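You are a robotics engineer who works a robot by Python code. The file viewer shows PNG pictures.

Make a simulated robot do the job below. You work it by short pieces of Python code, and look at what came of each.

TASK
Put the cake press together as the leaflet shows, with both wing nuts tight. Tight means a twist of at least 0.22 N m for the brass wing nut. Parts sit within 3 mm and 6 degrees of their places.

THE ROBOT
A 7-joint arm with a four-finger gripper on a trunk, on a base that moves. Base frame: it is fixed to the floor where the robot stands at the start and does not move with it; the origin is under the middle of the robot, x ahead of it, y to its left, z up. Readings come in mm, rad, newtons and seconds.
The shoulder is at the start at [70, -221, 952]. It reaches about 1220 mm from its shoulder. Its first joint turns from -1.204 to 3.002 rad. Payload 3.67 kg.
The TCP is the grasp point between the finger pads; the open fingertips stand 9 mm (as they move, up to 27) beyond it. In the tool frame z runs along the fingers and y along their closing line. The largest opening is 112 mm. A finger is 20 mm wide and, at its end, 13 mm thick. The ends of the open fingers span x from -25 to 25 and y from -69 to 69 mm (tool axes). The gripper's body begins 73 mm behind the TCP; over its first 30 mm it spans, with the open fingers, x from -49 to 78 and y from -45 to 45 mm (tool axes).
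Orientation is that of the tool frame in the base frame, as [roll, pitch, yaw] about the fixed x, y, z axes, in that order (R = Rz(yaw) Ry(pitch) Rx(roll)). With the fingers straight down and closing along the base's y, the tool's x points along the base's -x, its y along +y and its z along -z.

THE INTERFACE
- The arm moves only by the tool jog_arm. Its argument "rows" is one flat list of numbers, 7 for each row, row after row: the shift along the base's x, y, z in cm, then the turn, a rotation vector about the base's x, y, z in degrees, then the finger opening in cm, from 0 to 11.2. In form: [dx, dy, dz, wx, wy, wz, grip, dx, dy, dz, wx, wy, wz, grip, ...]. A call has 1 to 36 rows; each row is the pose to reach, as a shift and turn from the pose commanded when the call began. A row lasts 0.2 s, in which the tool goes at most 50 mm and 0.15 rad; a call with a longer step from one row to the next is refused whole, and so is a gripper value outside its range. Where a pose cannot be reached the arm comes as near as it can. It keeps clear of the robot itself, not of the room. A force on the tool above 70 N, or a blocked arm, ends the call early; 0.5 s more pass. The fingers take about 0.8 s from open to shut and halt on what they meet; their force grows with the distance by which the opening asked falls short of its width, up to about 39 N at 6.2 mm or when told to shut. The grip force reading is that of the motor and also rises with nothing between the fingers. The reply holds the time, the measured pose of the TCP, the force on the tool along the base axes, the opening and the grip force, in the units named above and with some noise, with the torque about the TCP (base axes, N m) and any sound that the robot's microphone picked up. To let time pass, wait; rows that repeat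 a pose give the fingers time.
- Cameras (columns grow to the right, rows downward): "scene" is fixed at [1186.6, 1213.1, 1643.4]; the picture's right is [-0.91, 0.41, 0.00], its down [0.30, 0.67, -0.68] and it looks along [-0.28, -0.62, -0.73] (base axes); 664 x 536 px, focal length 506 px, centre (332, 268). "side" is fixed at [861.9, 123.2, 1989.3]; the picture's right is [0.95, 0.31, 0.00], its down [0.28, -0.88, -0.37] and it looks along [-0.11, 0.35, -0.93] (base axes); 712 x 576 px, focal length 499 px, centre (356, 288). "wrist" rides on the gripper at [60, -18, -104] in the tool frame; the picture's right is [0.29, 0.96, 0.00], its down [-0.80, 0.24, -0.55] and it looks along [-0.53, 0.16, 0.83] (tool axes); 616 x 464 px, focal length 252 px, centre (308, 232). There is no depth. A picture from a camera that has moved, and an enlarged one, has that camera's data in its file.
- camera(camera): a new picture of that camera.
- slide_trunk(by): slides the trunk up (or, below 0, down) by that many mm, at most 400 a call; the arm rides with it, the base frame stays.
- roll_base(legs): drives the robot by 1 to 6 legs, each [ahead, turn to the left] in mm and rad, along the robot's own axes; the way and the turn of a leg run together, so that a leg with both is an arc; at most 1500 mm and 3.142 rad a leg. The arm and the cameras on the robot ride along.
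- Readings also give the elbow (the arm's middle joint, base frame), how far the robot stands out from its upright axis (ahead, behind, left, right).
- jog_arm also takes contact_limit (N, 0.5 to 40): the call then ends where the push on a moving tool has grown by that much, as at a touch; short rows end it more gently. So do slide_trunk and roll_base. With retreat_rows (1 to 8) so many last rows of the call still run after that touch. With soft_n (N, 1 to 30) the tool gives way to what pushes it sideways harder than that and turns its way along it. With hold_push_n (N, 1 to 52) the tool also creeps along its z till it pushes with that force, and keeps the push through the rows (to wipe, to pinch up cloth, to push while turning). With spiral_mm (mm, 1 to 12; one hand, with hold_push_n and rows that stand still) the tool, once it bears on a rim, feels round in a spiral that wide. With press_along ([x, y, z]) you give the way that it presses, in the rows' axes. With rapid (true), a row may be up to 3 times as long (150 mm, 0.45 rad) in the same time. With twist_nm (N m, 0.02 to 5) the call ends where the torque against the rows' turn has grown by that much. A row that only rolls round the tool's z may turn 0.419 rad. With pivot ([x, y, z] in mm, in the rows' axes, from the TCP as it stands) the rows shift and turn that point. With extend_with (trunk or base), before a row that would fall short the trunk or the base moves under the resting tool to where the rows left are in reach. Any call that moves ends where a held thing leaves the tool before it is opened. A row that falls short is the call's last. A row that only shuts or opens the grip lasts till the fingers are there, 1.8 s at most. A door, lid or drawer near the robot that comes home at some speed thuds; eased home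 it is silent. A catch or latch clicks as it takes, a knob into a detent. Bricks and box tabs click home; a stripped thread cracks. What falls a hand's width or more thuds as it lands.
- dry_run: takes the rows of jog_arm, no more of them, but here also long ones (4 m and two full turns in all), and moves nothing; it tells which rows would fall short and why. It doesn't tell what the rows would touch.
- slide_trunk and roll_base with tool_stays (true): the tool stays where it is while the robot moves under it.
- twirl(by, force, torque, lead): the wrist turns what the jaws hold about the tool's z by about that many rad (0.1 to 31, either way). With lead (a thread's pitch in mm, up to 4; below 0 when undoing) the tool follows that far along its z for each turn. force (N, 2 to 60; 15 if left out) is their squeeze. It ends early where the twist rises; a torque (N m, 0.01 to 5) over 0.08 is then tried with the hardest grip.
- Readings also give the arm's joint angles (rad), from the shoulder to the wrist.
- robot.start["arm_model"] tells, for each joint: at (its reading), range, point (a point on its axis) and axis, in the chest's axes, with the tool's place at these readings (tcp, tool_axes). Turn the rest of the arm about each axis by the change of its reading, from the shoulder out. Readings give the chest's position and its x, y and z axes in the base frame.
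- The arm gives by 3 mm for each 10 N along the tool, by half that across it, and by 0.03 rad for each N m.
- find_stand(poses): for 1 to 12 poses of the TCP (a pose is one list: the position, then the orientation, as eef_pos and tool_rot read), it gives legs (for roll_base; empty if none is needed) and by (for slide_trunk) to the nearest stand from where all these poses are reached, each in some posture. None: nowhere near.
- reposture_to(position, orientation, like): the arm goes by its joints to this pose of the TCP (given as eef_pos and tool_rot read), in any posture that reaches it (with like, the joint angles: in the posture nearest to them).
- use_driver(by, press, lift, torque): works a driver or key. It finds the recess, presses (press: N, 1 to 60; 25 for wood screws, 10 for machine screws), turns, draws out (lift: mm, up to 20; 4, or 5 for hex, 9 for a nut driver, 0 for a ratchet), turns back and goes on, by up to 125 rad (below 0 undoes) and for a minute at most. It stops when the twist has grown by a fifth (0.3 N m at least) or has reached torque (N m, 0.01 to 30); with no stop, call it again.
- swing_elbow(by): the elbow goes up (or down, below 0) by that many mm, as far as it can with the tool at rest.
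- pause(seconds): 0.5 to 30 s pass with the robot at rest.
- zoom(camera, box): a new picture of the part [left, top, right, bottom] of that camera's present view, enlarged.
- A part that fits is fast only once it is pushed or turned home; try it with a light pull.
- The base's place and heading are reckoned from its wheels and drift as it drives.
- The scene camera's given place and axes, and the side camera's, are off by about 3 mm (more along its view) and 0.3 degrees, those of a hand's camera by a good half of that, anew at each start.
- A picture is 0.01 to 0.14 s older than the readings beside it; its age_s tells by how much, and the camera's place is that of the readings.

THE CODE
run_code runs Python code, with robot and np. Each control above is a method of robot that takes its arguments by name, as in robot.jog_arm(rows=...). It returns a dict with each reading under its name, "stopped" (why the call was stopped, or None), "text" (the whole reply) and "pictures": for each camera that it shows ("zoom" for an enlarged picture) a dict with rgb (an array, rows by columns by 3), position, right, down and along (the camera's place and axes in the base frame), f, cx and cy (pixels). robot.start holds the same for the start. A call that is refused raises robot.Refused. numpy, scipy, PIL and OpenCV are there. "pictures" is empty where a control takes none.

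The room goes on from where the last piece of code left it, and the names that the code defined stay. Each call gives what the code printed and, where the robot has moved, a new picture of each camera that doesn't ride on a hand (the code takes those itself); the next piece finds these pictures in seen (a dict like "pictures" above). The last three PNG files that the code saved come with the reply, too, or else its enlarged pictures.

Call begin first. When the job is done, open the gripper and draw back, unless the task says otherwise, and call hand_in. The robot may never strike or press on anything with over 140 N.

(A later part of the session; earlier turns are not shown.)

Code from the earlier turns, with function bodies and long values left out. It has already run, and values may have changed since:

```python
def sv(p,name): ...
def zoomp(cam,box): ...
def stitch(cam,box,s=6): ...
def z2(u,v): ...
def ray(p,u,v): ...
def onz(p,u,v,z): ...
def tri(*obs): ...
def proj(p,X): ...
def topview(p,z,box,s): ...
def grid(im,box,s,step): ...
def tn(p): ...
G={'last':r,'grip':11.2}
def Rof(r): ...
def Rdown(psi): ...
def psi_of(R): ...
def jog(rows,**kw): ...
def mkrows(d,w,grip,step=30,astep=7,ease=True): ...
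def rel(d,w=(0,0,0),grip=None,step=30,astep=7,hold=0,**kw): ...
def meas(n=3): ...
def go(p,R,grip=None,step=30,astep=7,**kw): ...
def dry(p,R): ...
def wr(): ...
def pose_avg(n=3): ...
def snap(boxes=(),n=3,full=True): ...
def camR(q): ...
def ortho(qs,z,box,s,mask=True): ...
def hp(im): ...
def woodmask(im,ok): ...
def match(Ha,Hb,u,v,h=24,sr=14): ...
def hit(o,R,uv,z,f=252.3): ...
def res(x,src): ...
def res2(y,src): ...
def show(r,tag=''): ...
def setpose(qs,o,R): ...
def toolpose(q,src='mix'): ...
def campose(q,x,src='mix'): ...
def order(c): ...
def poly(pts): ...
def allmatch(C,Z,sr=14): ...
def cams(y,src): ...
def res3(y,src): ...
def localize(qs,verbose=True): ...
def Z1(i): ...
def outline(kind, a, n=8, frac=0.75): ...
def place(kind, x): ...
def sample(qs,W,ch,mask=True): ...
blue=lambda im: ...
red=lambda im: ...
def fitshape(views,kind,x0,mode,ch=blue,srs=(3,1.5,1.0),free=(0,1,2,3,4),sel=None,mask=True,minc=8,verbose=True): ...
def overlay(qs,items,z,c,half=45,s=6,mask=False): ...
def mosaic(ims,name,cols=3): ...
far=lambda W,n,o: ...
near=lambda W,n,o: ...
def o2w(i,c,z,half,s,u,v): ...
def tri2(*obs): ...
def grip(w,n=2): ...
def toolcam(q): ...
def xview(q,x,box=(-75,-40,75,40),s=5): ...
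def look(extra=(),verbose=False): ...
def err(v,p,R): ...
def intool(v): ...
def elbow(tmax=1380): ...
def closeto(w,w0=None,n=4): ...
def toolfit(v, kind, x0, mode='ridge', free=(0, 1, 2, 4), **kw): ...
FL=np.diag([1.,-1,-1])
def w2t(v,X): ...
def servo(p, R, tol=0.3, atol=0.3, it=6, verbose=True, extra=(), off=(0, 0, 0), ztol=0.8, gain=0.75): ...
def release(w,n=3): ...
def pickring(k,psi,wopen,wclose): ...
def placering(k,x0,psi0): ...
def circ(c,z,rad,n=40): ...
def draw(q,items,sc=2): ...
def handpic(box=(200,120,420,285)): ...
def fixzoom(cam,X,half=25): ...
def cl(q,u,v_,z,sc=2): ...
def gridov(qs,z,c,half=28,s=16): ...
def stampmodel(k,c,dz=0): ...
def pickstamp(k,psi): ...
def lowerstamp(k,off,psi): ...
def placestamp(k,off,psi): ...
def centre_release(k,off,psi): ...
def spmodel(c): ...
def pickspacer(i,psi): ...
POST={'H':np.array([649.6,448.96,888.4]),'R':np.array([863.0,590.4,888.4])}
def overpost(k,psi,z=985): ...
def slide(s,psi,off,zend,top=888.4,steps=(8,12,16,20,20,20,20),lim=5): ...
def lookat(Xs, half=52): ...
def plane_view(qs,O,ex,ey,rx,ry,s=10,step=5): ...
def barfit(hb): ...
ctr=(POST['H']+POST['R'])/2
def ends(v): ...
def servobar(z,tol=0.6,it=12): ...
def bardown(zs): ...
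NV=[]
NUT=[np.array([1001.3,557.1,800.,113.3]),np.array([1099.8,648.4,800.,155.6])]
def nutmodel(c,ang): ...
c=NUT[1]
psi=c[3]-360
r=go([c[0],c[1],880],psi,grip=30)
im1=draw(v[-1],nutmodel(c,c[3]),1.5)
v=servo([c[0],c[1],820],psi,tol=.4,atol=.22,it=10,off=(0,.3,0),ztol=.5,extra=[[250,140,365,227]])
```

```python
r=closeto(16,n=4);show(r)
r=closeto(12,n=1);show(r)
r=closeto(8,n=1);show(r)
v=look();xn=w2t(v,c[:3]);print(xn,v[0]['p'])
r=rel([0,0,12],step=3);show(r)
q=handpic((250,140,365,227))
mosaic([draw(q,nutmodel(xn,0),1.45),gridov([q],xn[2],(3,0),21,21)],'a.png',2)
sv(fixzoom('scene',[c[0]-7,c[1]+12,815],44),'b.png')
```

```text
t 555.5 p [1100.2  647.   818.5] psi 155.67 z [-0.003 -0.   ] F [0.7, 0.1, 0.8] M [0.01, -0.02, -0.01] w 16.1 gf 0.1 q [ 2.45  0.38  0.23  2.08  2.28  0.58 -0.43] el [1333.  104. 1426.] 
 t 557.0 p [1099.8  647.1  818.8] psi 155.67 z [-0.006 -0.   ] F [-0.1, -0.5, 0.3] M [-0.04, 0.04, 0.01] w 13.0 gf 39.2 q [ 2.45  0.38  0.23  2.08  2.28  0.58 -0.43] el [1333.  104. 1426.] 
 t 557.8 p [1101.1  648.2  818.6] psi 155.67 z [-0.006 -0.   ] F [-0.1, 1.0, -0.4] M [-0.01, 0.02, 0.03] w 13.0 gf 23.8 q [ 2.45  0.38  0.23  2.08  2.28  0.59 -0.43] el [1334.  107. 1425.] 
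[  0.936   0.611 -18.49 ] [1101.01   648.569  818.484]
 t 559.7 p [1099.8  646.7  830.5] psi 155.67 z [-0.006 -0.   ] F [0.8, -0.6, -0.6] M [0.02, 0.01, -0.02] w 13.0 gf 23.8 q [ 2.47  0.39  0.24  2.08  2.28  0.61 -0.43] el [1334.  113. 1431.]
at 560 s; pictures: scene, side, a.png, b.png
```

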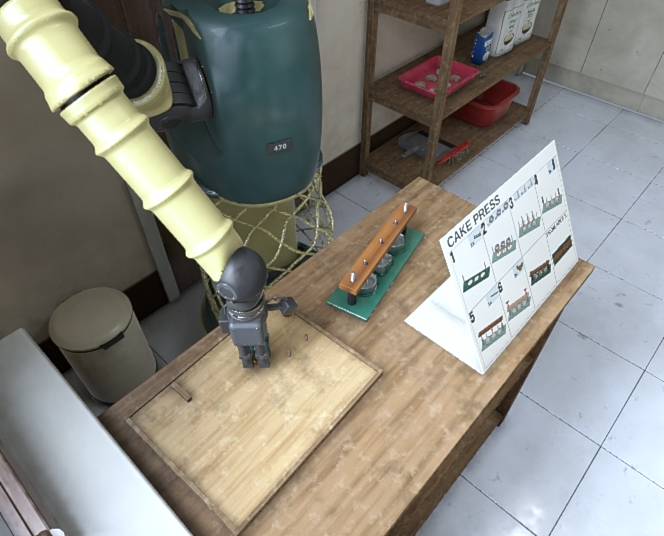

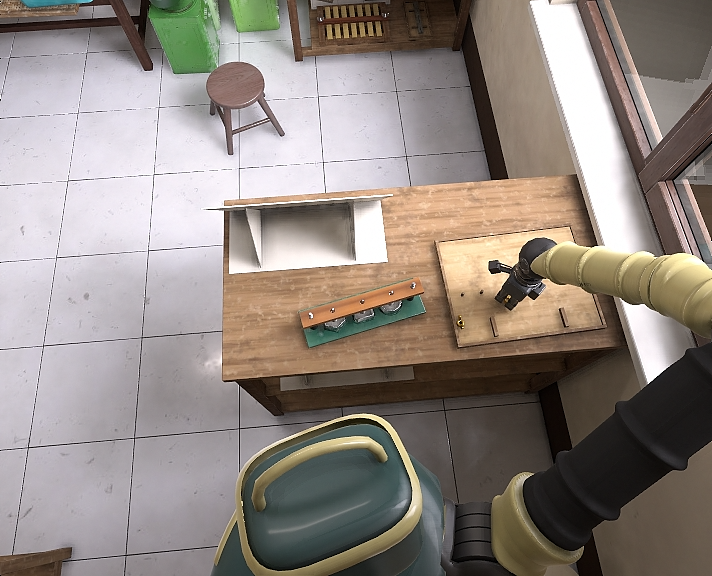

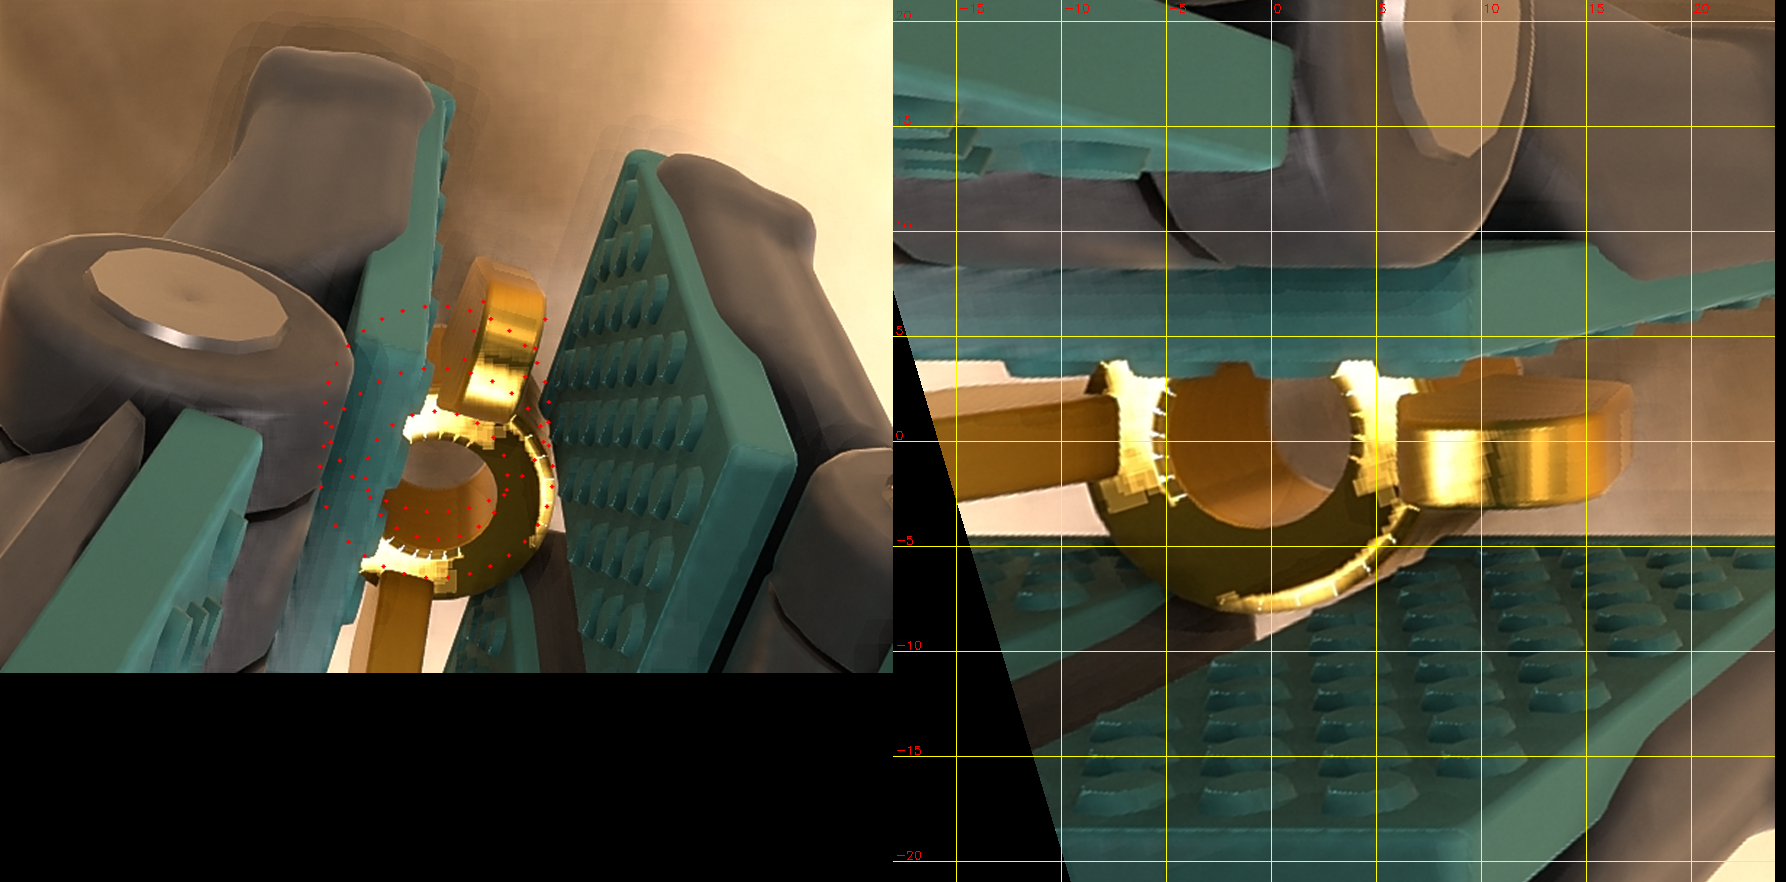

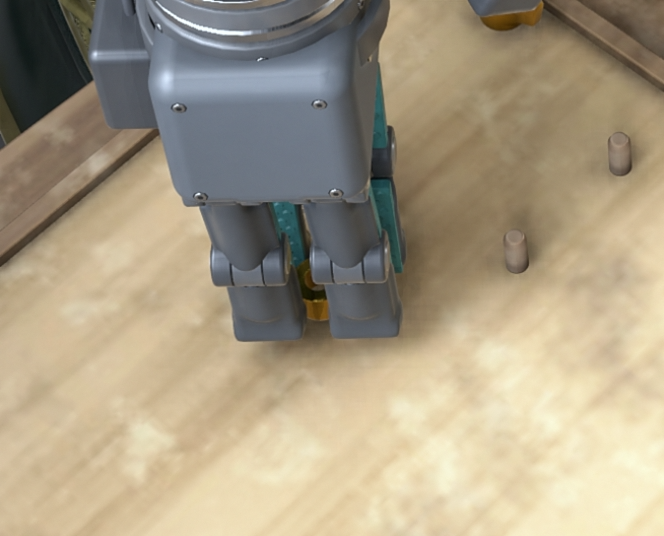

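```python
offn=np.array([-0.1,0.3,-28.9])
s=POST['R'];psi=-100
r=go([*G['last']['eef_pos'][:2],955],Rof(G['last']));show(r)
r=go([s[0],s[1],955],psi);show(r)
v=look(extra=[[255,120,360,200]],verbose=True)
im1=draw(v[-1],[circ(s,s[2],3,20),circ(s,864.5,4.75,20)],1.45)
v=servo([s[0],s[1],890.5],psi,off=offn,it=12,tol=0.35,atol=0.25,extra=[[250,140,365,227]])
if np.hypot(*G['err'][0][:2])<0.6 and not G['last']['stopped']:
    r=rel([0,0,-10],step=0.4,contact_limit=3);show(r)
    v=look(extra=[[250,140,365,227]]);print('bottom',v[0]['p']+v[0]['R']@FL@offn)
    show(robot.pause(seconds=0.6))
mosaic([im1,draw(v[-1],[circ(s,s[2],3,20)],1.45)],'a.png',2)
sv(fixzoom('scene',[857,596,885],44),'b.png')
```

```text
t 561.3 p [1099.1  647.2  954.4] psi 155.67 z [-0.006 -0.   ] F [0.3, 0.3, 0.2] M [-0.01, 0.01, 0.03] w 13.0 gf 23.8 q [ 2.66  0.45  0.3   2.06  2.4   0.84 -0.52] el [1332.  199. 1477.] 
 t 565.2 p [865.8 591.  957.4] psi -100.27 z [-0.     0.002] F [-0.1, 0.8, -0.4] M [-0.01, -0.02, 0.03] w 13.0 gf 23.5 q [ 2.39  0.38  0.88  2.09  2.16  1.   -1.7 ] el [1323.   81. 1417.] 
loc n 82 d [-0.87  0.42 -0.68  0.14  0.38 -0.29] res 0.04
  servo [ -2.57  -0.6  -36.47] [-0.17 -0.04  0.24]
  servo [ 1.03 -0.59 -0.21] [-0.15 -0.14 -0.23]
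  servo [ 0.73 -0.8   0.06] [-0.14 -0.13 -0.23]
  servo [0.07 0.24 0.2 ] [-0.07 -0.13  0.28]
  servo [0.13 0.28 0.28] [-0.07 -0.12  0.27]
  servo [-0.25  0.33  0.53] [ 0.08  0.33 -0.25]
  servo [ 0.31 -0.21 -0.22] [ 0.05  0.31 -0.24]
  servo [ 0.72  0.43 -0.08] [-0.12 -0.13  0.27]
  servo [-0.6  -0.16  0.24] [-0.12 -0.13  0.26]
  servo [ 0.08 -0.09 -0.31] [-0.08 -0.12 -0.25]
 t 581.0 p [862.6 590.  909.6] psi -99.64 z [-0.001  0.001] F [-0.6, -0.5, 0.3] M [-0.03, 0.0, 0.0] w 13.0 gf 23.3 q [ 2.34  0.35  0.84  2.1   2.1   0.93 -1.67] el [1321.   59. 1404.] 
bottom [863.056 590.554 881.237]
 t 581.9 p [862.6 590.  909.5] psi -99.64 z [-0.001  0.001] F [-0.9, -1.1, -0.5] M [-0.01, 0.01, -0.02] w 13.0 gf 23.8 q [ 2.33  0.35  0.84  2.1   2.1   0.93 -1.67] el [1321.   59. 1404.]
at 582 s; pictures: scene, side, a.png, b.png
```

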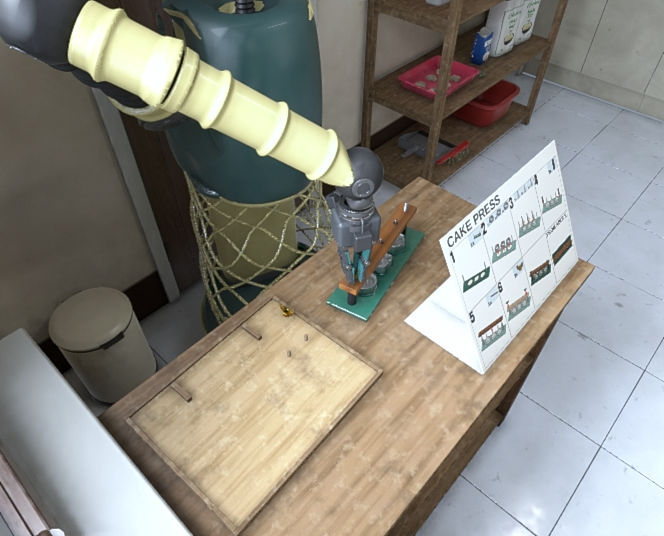

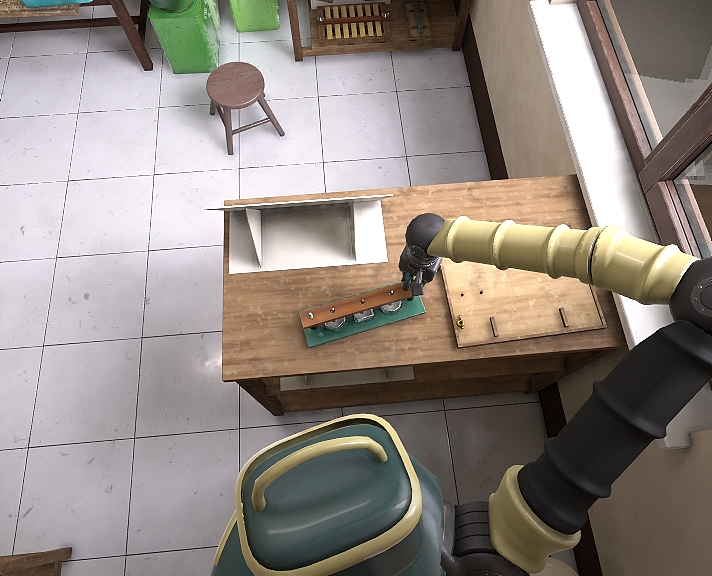

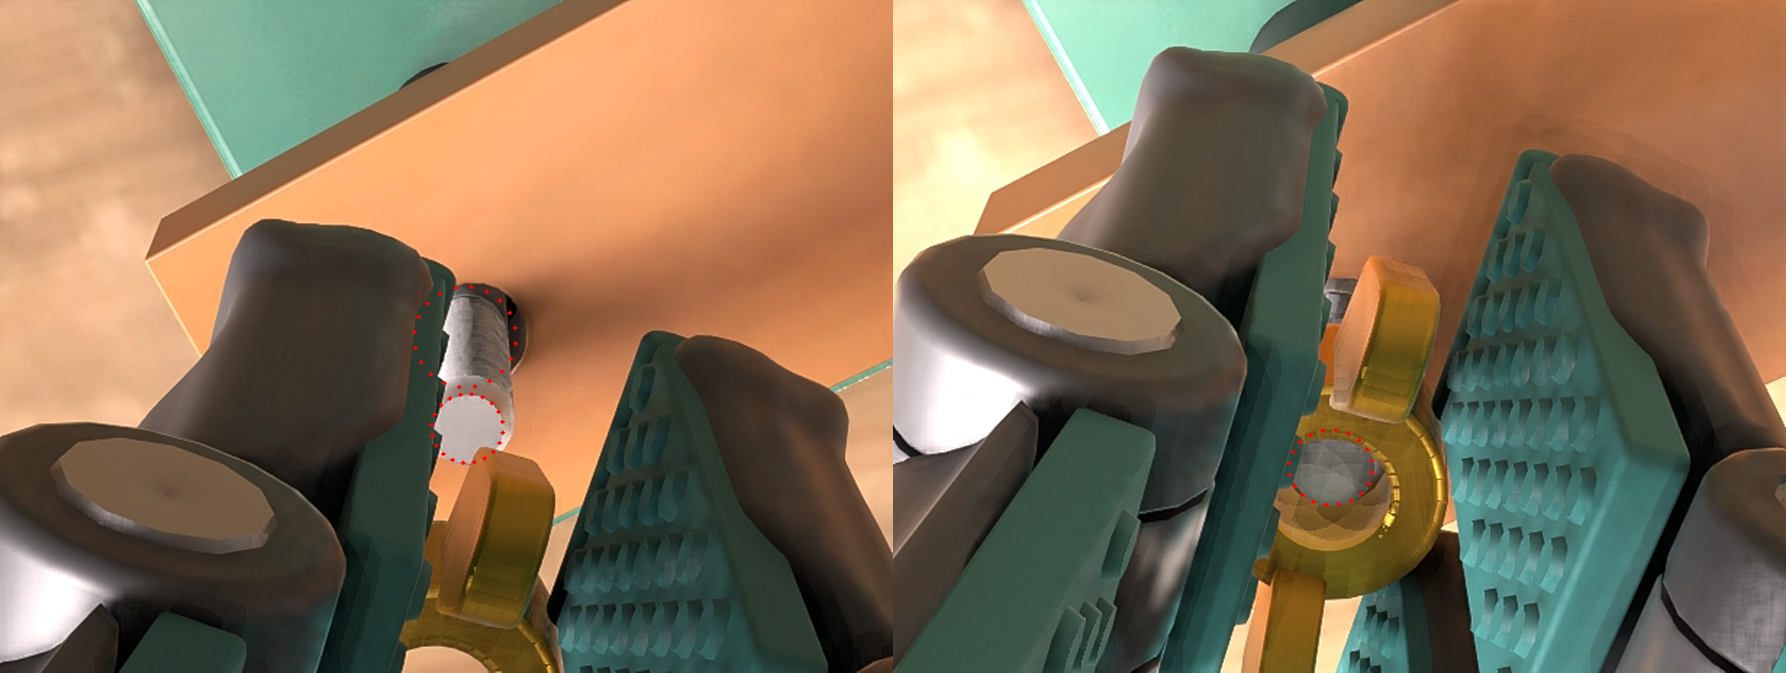

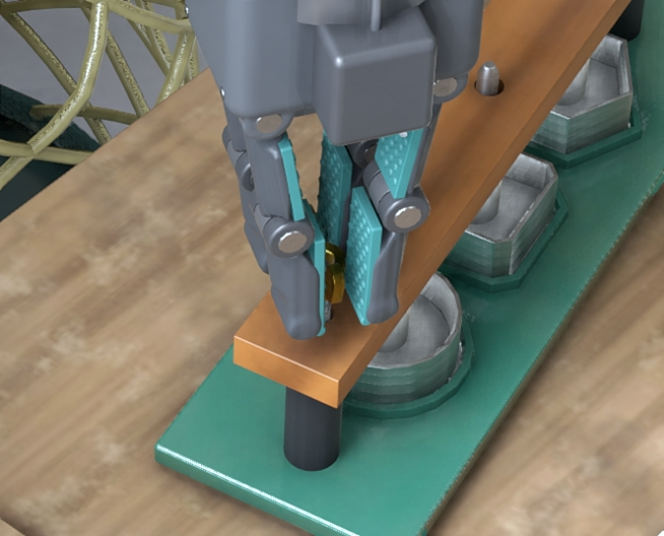

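```python
def nb_(v): return v[0]['p']+v[0]['R']@FL@offn
r=rel([0,0,-12],step=0.4,contact_limit=3);show(r)
v=look(extra=[[250,140,365,227]]);print('bottom',nb_(v))
show(robot.pause(seconds=0.8))
mosaic([draw(v[-1],[circ(s,s[2],3,20)],1.45),fixzoom('scene',[857,596,885],44)['rgb']],'a.png',2)
```

```text
t 588.2 p [863.2 590.6 900. ] psi -99.64 z [-0.001  0.001] F [-2.1, 0.3, 0.7] M [-0.06, 0.05, 0.02] w 12.8 gf 23.7 q [ 2.32  0.34  0.83  2.11  2.08  0.92 -1.66] el [1319.   53. 1396.] STOP:stopped in row 29: the force on the tool changed by as much as was asked; the commanded pose now lies on the row's line, as far along as the tool got
bottom [863.145 589.966 869.689]
 t 589.3 p [863.1 590.6 900. ] psi -99.64 z [-0.     0.001] F [2.7, -2.1, 0.5] M [-0.03, 0.0, 0.0] w 12.8 gf 24.3 q [ 2.32  0.34  0.83  2.11  2.08  0.92 -1.66] el [1319.   53. 1396.]
at 589 s; pictures: scene, side, a.png
```

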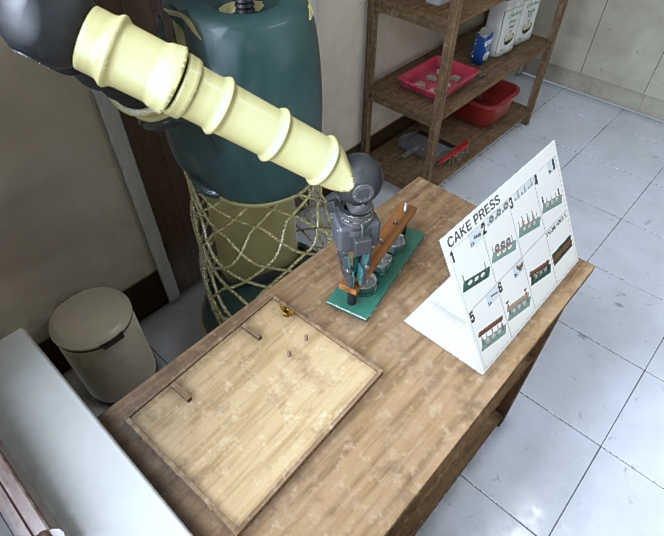

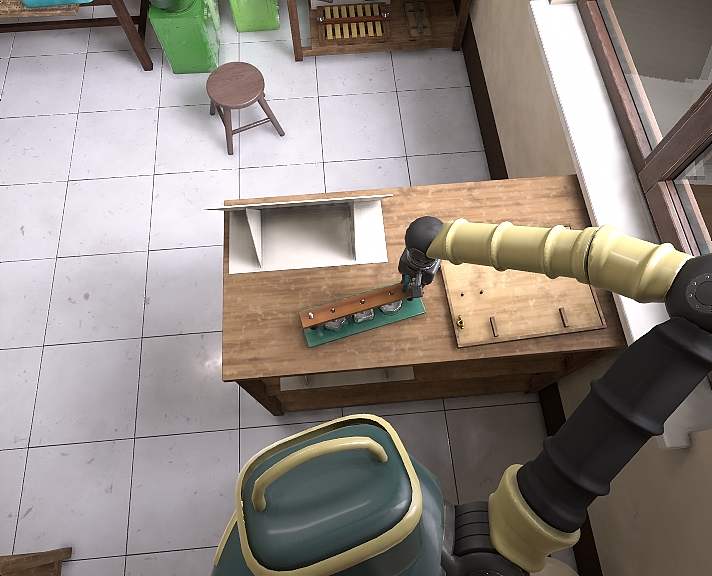

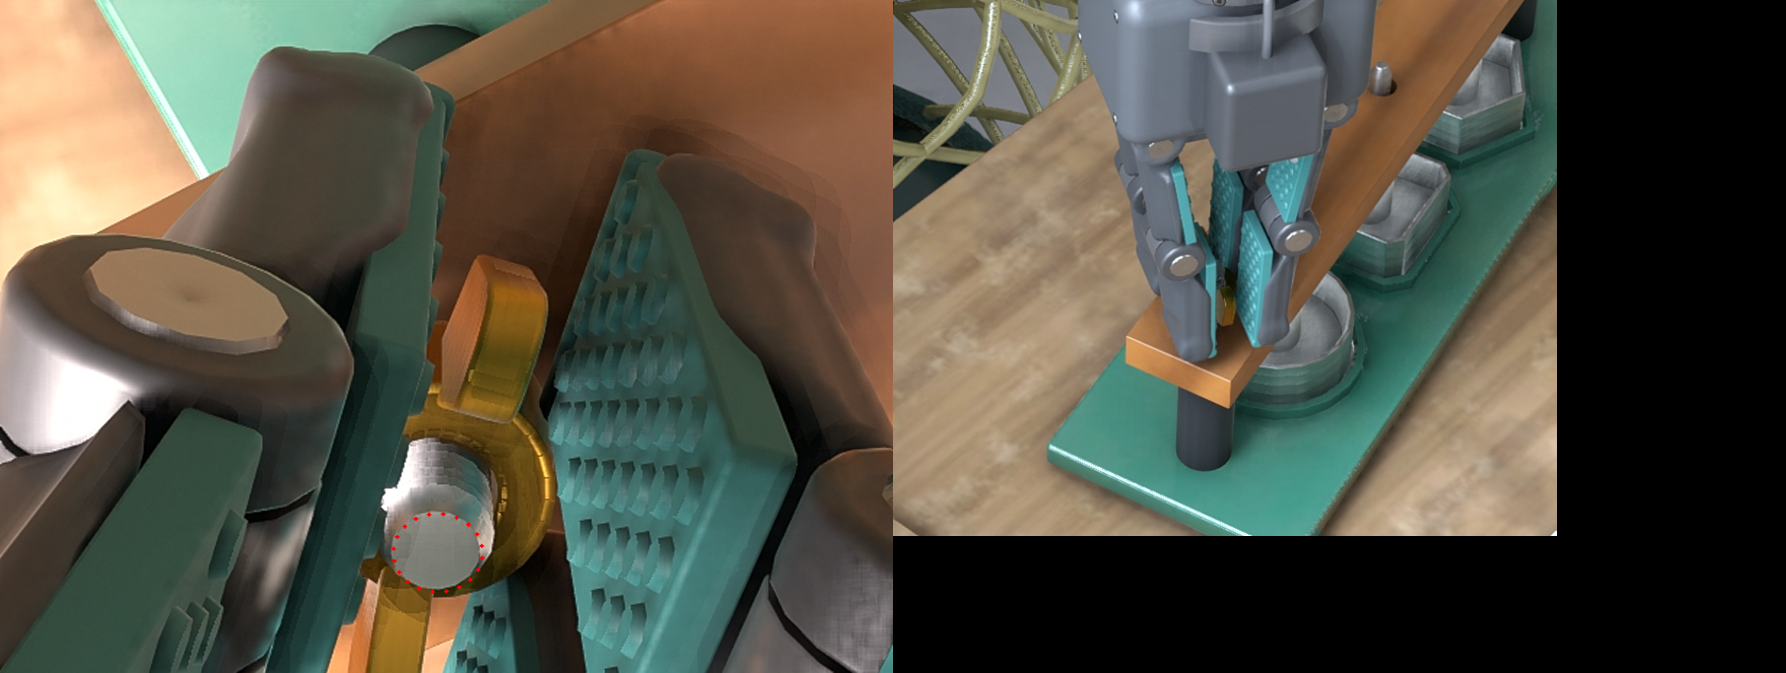

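```python
r=rel([0,0,-1.2],step=0.3,hold=3);show(r)
v=look();print('bottom',nb_(v))
r=rel([0,0,-0.6],step=0.3,hold=3) if r['ft_force'][2]<2.5 else r;show(r)
v=look();print('bottom',nb_(v));print(r['text'])
sv(v[-1],'a.png')
```

```text
t 591.2 p [863.1 590.6 900. ] psi -99.64 z [-0.     0.001] F [2.5, -2.4, 1.5] M [0.0, 0.04, 0.02] w 12.8 gf 24.0 q [ 2.32  0.34  0.83  2.11  2.08  0.92 -1.66] el [1319.   53. 1396.] 
bottom [863.134 590.027 869.699]
 t 592.6 p [863.1 590.7 899.9] psi -99.64 z [-0.001  0.001] F [1.5, -4.7, 3.2] M [-0.03, 0.02, 0.03] w 12.8 gf 23.3 q [ 2.32  0.34  0.83  2.11  2.08  0.92 -1.66] el [1319.   53. 1396.] 
bottom [863.162 590.081 869.673]
time_s: 592.6
eef_pos: [863.1, 590.7, 899.9]
tool_rot: [3.14, 0.001, -1.739]
ft_force: [1.5, -4.7, 3.2]
mean force: [1.11, -4.6, 2.87]
torque: [-0.03, 0.02, 0.03]
grip_width: 12.8
gripper_force: 23.3
joint angles: [2.32, 0.344, 0.833, 2.107, 2.079, 0.92, -1.656]
elbow: [1237.2, 459.6, 1395.7]
joints allow a turn about the tool's z of: [5.236, -1.396]
trunk travel left (down, up): [-522.0, 318.0]
robot x, y, heading: [866.8, 8.0, 1.57]
stands out: [637.0, 280.0, 300.0, 461.0]
chest position: [864.2, 8.3, 1074.6]
chest axes: [[0.0019, 1.0, 0.0003], [-1.0, 0.0019, 0.0004], [0.0003, -0.0003, 1.0]]
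at 593 s; pictures: scene, side, a.png
```

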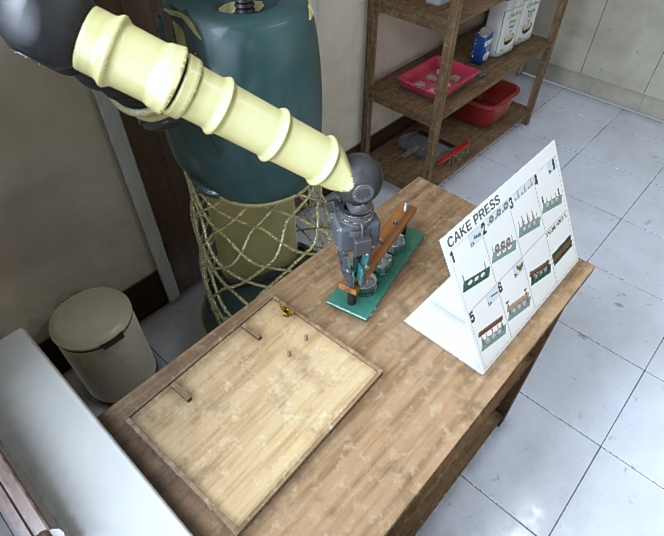

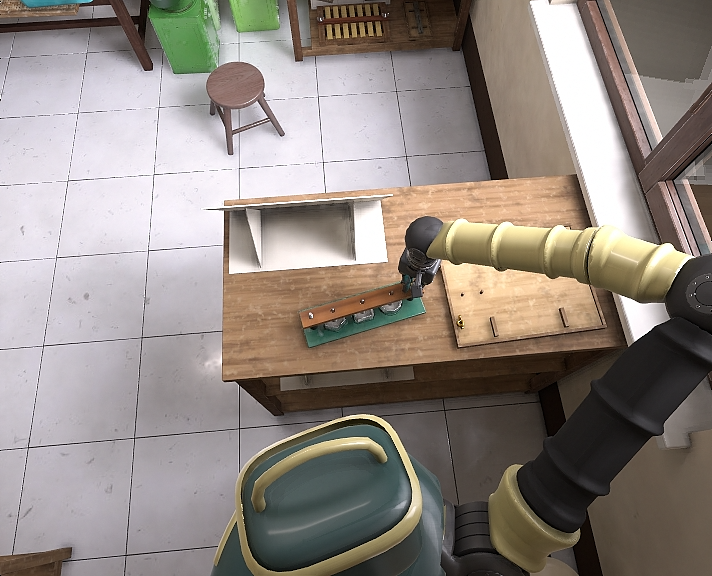

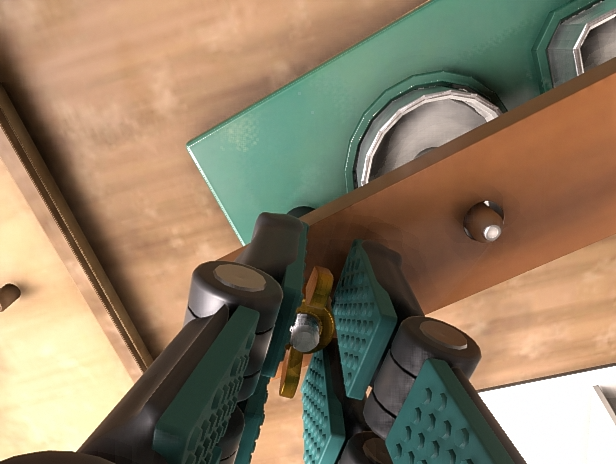

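```python
def turn(deg,d=(0,0,0),astep=6,hold=2,**kw):
    n=int(np.ceil(abs(deg)/astep));g=G['grip']
    rows=[[*(np.array(d)*k/n/10),0,0,-deg*k/n,g] for k in range(1,n+1)]
    return jog(rows+[rows[-1]]*hold,**kw)
def Fm(r): return np.array(r.get('mean force',r['ft_force']),float)
r=G['last']
for i in range(7):
    F=Fm(r);d=np.r_[np.clip(F[:2]*0.13,-.8,.8),np.clip((F[2]-2.5)*0.2,-.5,.5)-0.1]
    r=turn(30,d,twist_nm=0.12);show(r,str(Fm(r)))
    if r['stopped'] or np.hypot(*Fm(r)[:2])>10: break
v=look(extra=[[250,140,365,227]]);print('bottom',nb_(v))
mosaic([draw(v[-1],[circ(s,s[2],3,20)],1.45),fixzoom('scene',[857,596,885],44)['rgb']],'a.png',2)
```

```text
[-0.55 -0.68  3.07] t 594.4 p [863.1 590.7 899.8] psi -129.83 z [-0.004  0.002] F [-0.7, -1.3, 2.8] M [-0.01, -0.02, 0.06] w 12.8 gf 23.1 q [ 2.39  0.28  0.76  2.11  2.16  0.84 -1.19] el [1284.   54. 1423.] 
[0.94 1.9  3.22] t 595.9 p [863.1 590.7 899.7] psi -159.80 z [-0.003  0.003] F [0.3, 1.7, 3.5] M [0.05, -0.02, 0.03] w 12.8 gf 23.7 q [ 2.45  0.21  0.67  2.11  2.28  0.75 -0.76] el [1246.   56. 1454.] 
[-0.89 -0.32  0.09] t 597.4 p [863.1 590.8 899.6] psi 170.17 z [-0.006  0.   ] F [-1.0, -0.2, -0.2] M [0.0, -0.01, 0.01] w 12.8 gf 22.9 q [ 2.52  0.12  0.59  2.11  2.44  0.66 -0.37] el [1198.   63. 1477.] 
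[-0.58 -0.9   6.15] t 598.9 p [863.1 590.8 899.5] psi 140.03 z [-0.004  0.004] F [1.1, -0.7, 5.9] M [-0.05, 0.03, 0.03] w 12.8 gf 24.0 q [2.53 0.1  0.57 2.11 2.47 0.65 0.13] el [1186.   62. 1482.] 
[-1.21 -1.21  4.17] t 600.4 p [863.2 591.6 898.1] psi 110.01 z [-0.002  0.004] F [0.5, -1.2, 3.9] M [0.0, 0.02, -0.01] w 12.8 gf 23.7 q [2.53 0.1  0.58 2.11 2.46 0.65 0.66] el [1187.   62. 1482.] 
[0.87 2.04 1.17] t 601.9 p [863.1 591.5 898. ] psi 80.10 z [0.001 0.008] F [1.5, 1.3, 1.2] M [0.01, -0.02, 0.02] w 12.8 gf 23.7 q [2.54 0.09 0.57 2.11 2.47 0.65 1.18] el [1183.   61. 1488.] 
[-0.81 -0.61  0.68] t 603.4 p [863.1 591.5 897.8] psi 50.19 z [0.002 0.006] F [-0.7, -0.9, 1.5] M [0.0, 0.02, 0.03] w 12.8 gf 24.1 q [2.53 0.1  0.58 2.11 2.46 0.65 1.71] el [1187.   61. 1481.] 
bottom [863.407 590.361 868.783]
at 604 s; pictures: scene, side, a.png
```

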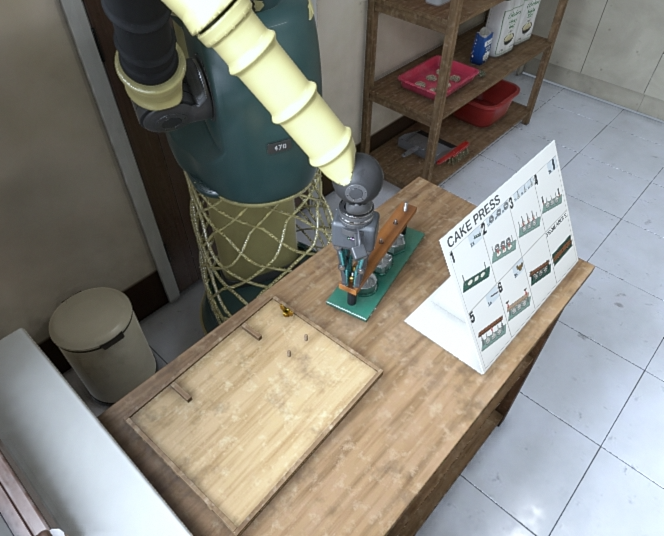

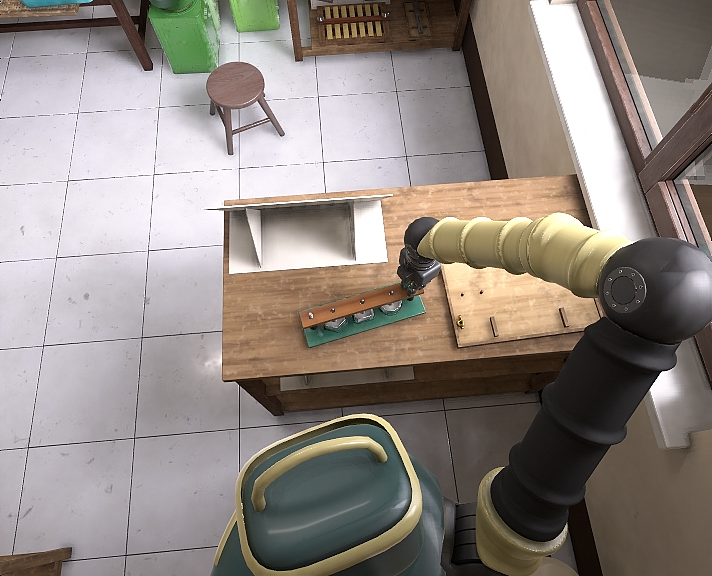

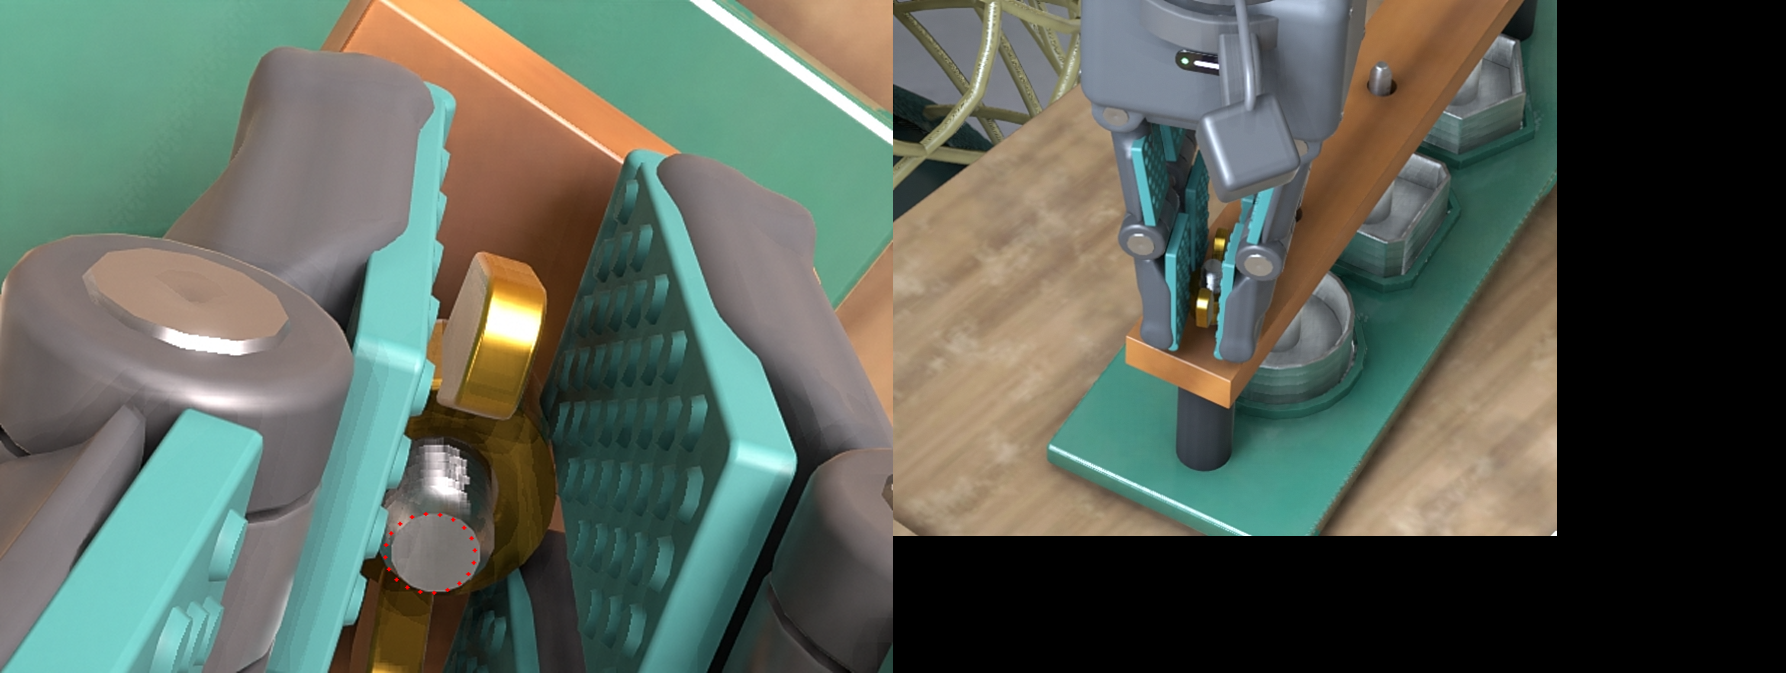

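```python
r=rel([0,0,1.5],step=0.3,hold=3);show(r,'pull '+str(Fm(r)))
v=look();print(nb_(v))
r=rel([0,0,-1.3],step=0.5,hold=2);show(r,str(Fm(r)))
def regrip(s,back,zb,wclose=9,lift=31.0):
    # open, turn back, centre on the post, close
    psi=psi_of(Rof(G['last']))+back
    r=closeto(16,n=2);r=release(46)
    r=turn(-back/2,(0,0,1.5),astep=8,hold=0)
    if not r['stopped']: r=turn(-back/2,astep=8,hold=1)
    if r['stopped']: show(r);return r
    v=servo([s[0],s[1],zb+lift],psi,off=(0,.3,0),tol=.6,atol=.45,ztol=.7,it=6,verbose=False)
    r=closeto(17,n=3);r=closeto(wclose,n=2);show(r,'regrip '+str(Fm(r))+str(G['err'][0].round(2)))
    return r
def stroke(total=180,chunk=30,tw=0.1,push=1.0):
    r=G['last'];p0=psi_of(Rof(r));log=[]
    for i in range(int(round(total/chunk))):
        F=Fm(r);d=np.r_[np.clip(F[:2]*0.13,-.8,.8),np.clip((F[2]-push)*0.2,-.6,.6)-1.25*chunk/360]
        r=turn(chunk,d,twist_nm=tw);log.append((*Fm(r).round(1),r['torque'][2]))
        if r['stopped'] or np.linalg.norm(Fm(r))>14 or r['torque'][2]>0.15: break
    done=(p0-psi_of(Rof(r)))%360
    print('  turned %.0f'%done,[tuple(map(float,l)) for l in log]);show(r)
    return r,done
zb=868.9
r=regrip(s,180,zb)
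r,done=stroke();zb-=1.25*done/360
v=look(extra=[[250,140,365,227]]);print(v[0]['p'],zb)
mosaic([draw(v[-1],[circ(s,s[2],3,20),circ(s,zb+11.3,8.2)],1.45),fixzoom('scene',[857,596,885],44)['rgb']],'a.png',2)
```

```text
pull [-1.09 -0.7  -2.12] t 605.8 p [863.1 591.5 897.8] psi 50.25 z [0.003 0.006] F [-0.3, -1.3, -2.1] M [-0.02, 0.03, 0.03] w 12.8 gf 23.1 q [2.53 0.1  0.58 2.11 2.46 0.65 1.71] el [1186.   61. 1484.] 
[863.384 590.379 868.802]
[-0.52 -0.92  0.34] t 607.6 p [863.1 591.5 897.8] psi 50.31 z [0.005 0.007] F [-1.0, -0.4, -0.4] M [-0.01, 0.05, 0.02] w 12.8 gf 23.4 q [2.53 0.1  0.58 2.11 2.46 0.65 1.71] el [1186.   61. 1484.] 
regrip [ 1.3  -1.31  0.56][ 0.   -0.48  0.56] t 621.4 p [863.7 589.8 899.5] psi -130.00 z [-0.003 -0.006] F [2.5, -1.8, 0.6] M [-0.01, -0.06, -0.01] w 13.0 gf 18.8 q [ 2.14  0.47  1.04  2.1   1.92  1.13 -1.03] el [1383.   46. 1315.] 
  turned 180 [(3.8, 0.9, 1.5, 0.05), (2.3, 2.2, 3.4, 0.04), (-2.3, -2.5, 0.5, 0.06), (1.6, -2.1, -0.1, 0.0), (-0.6, -1.4, 0.4, -0.01), (-0.4, 1.3, -0.3, 0.04)]
 t 630.4 p [863.9 590.6 898.6] psi 50.42 z [-0.001  0.001] F [1.4, 3.3, -0.8] M [0.08, -0.02, 0.04] w 12.7 gf 18.6 q [2.52 0.12 0.6  2.11 2.43 0.67 1.73] el [1196.   62. 1478.] 
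[863.438 590.17  898.818] 868.2764736447455
at 631 s; pictures: scene, side, a.png
```

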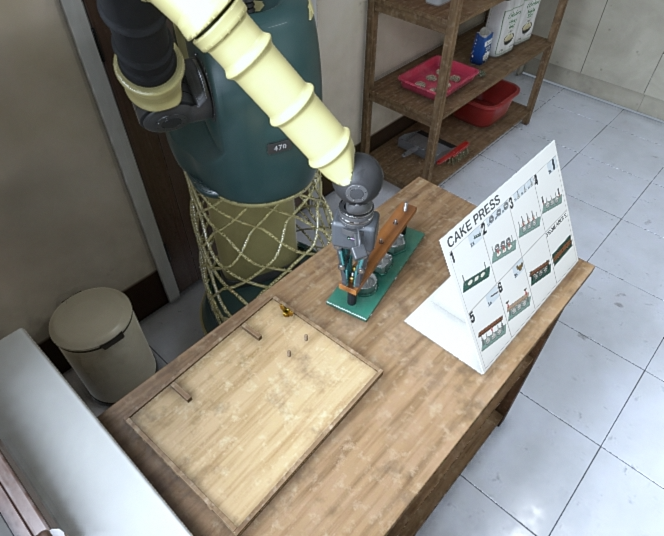

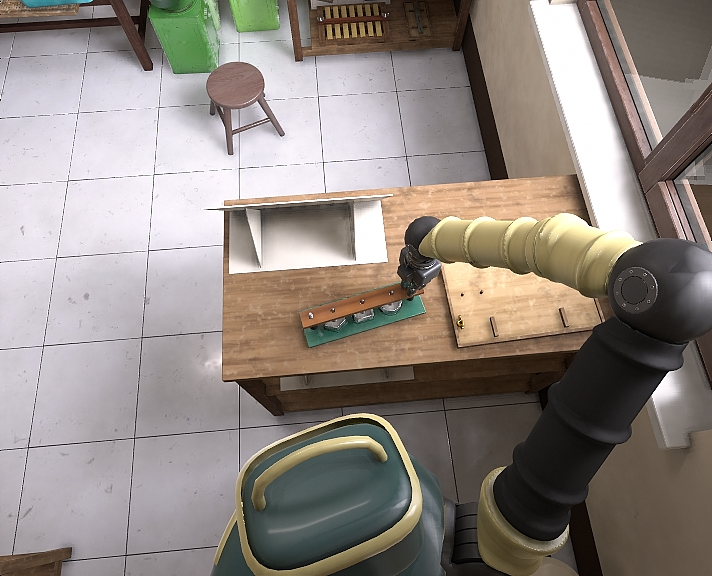

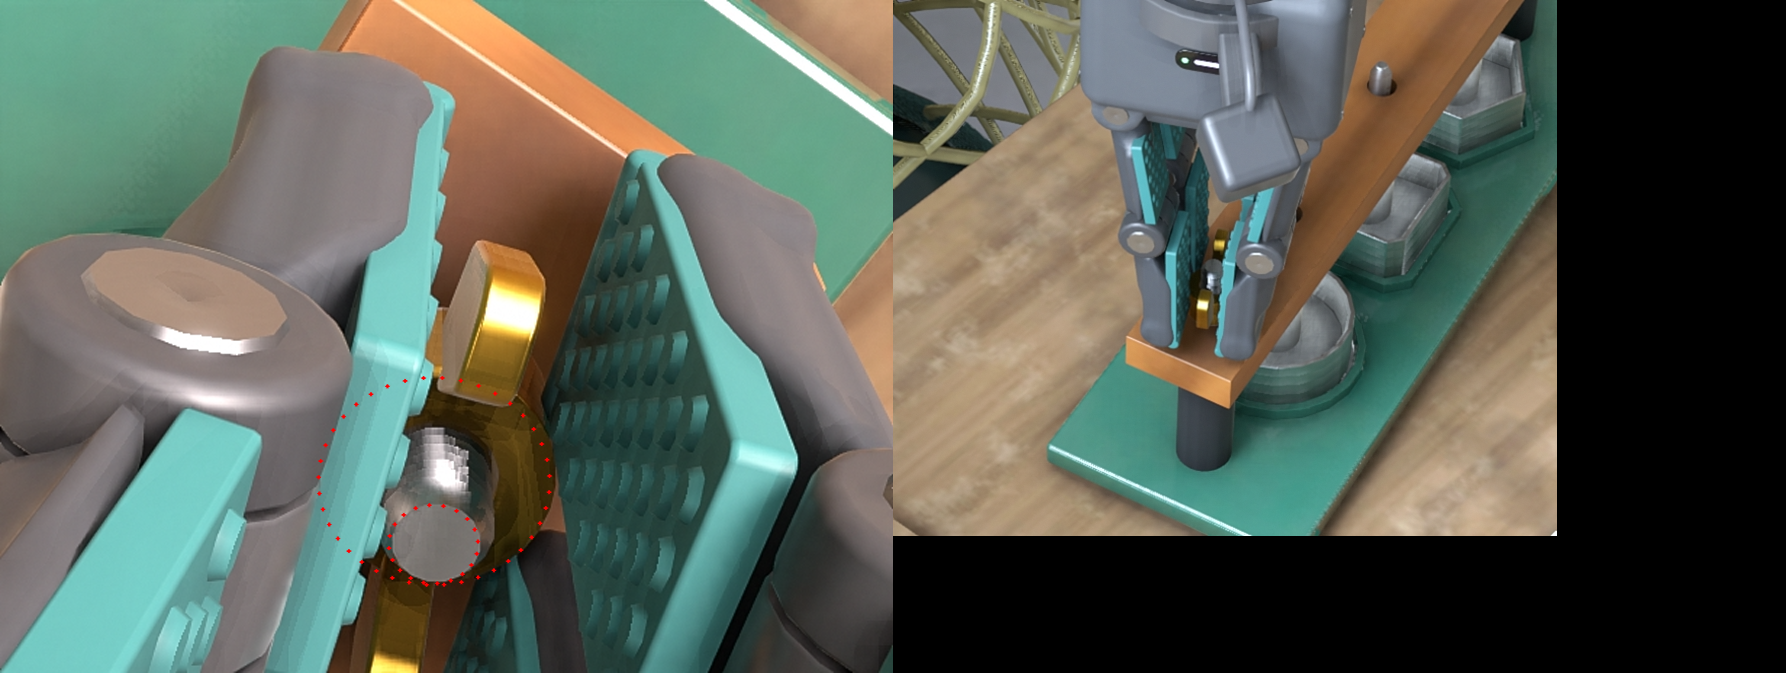

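```python
def rundown(s,zb,n):
    for k in range(n):
        r=regrip(s,180,zb)
        if r['stopped']: return zb,r,False
        r,done=stroke();zb-=1.25*done/360;print('zb %.2f'%zb)
        if r['stopped'] or done<170 or r['torque'][2]>0.15: return zb,r,True
    return zb,r,False
zb,r,seated=rundown(s,zb,4)
v=look(extra=[[250,140,365,227]]);print(v[0]['p'],zb,seated)
mosaic([draw(v[-1],[circ(s,s[2],3,20),circ(s,zb+11.3,8.2)],1.45),fixzoom('scene',[857,596,885],44)['rgb']],'a.png',2)
```

```text
regrip [-0.34 -0.71  0.06][ 0.47 -0.01 -0.69] t 644.8 p [862.2 589.7 900.4] psi -129.83 z [ 0.006 -0.003] F [1.8, -2.7, -1.7] M [-0.02, -0.05, 0.06] w 13.1 gf 18.8 q [ 2.14  0.47  1.05  2.1   1.92  1.13 -1.02] el [1381.   44. 1314.] 
  turned 180 [(-1.4, -1.4, 0.0, 0.02), (2.8, -0.8, 0.4, 0.02), (-0.1, -0.4, 0.0, 0.04), (-0.4, -0.3, -0.3, 0.0), (0.8, 2.1, 0.9, 0.01), (-0.4, -0.3, 0.2, 0.01)]
 t 653.8 p [863.  590.1 899.1] psi 50.25 z [-0.004 -0.003] F [0.1, -1.8, -0.3] M [0.0, 0.0, 0.01] w 13.1 gf 19.0 q [2.52 0.13 0.6  2.11 2.43 0.68 1.73] el [1203.   62. 1478.] 
zb 867.65
regrip [ 1.32 -1.53  0.72][ 0.11  0.2  -0.61] t 666.3 p [862.4 590.2 899.5] psi -129.77 z [ 0.    -0.004] F [1.1, -1.8, 0.4] M [-0.01, -0.03, 0.04] w 12.7 gf 18.7 q [ 2.13  0.47  1.05  2.1   1.91  1.14 -1.03] el [1385.   46. 1311.] 
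  turned 180 [(0.9, 2.0, 0.3, 0.04), (-1.6, -0.5, 0.5, 0.02), (2.0, -2.0, 0.3, 0.04), (4.1, 1.4, 0.8, 0.03), (-0.8, -0.4, 0.1, -0.02), (-0.4, -0.7, 0.2, -0.02)]
 t 675.7 p [863.  591.7 898.2] psi 50.48 z [-0.003  0.   ] F [-0.8, -0.3, 0.0] M [-0.04, 0.06, -0.02] w 12.7 gf 18.7 q [2.51 0.14 0.61 2.11 2.4  0.69 1.75] el [1208.   61. 1472.] 
zb 867.03
regrip [-0.33 -1.09 -0.14][ 0.02 -0.3  -0.49] t 689.1 p [863.2 590.3 898.3] psi -129.89 z [ 0.002 -0.005] F [-1.2, -0.5, -0.4] M [0.03, 0.0, 0.04] w 12.8 gf 20.9 q [ 2.12  0.47  1.06  2.1   1.91  1.14 -1.02] el [1385.   46. 1309.] 
  turned 180 [(1.9, -3.1, -0.2, 0.03), (1.4, -2.0, -0.2, 0.05), (0.3, 2.0, 0.0, 0.01), (-0.4, -0.6, 0.5, 0.0), (-0.6, -1.1, 1.0, 0.03), (-0.8, -0.1, 0.6, 0.02)]
 t 698.8 p [864.  589.9 897.5] psi 50.36 z [-0.005  0.001] F [-0.8, 0.5, 0.2] M [0.0, -0.02, 0.02] w 12.8 gf 20.5 q [2.49 0.15 0.62 2.11 2.37 0.7  1.78] el [1215.   58. 1468.] 
zb 866.40
regrip [ 1.65 -1.2   0.06][ 0.48 -0.03  0.67] t 711.8 p [862.1 591.3 896.8] psi -129.72 z [ 0.002 -0.   ] F [2.8, -1.6, 0.5] M [-0.04, -0.06, 0.01] w 13.1 gf 18.9 q [ 2.12  0.47  1.06  2.1   1.9   1.15 -1.01] el [1385.   42. 1310.] 
  turned 180 [(3.4, -1.8, 1.4, 0.0), (-0.8, -0.2, 0.3, 0.05), (-1.0, -0.9, 0.6, -0.01), (0.7, 2.3, 0.6, 0.05), (1.9, -1.0, 0.3, -0.01), (0.2, -1.1, -0.1, -0.03)]
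 t 720.8 p [862.2 591.  895.7] psi 50.59 z [-0.005  0.003] F [-1.0, -0.5, -0.7] M [0.01, -0.01, -0.03] w 12.6 gf 18.5 q [2.48 0.16 0.62 2.11 2.35 0.7  1.79] el [1217.   61. 1470.] 
zb 865.78
[863.601 590.509 895.96 ] 865.7795830122232 False
at 721 s; pictures: scene, side, a.png
```

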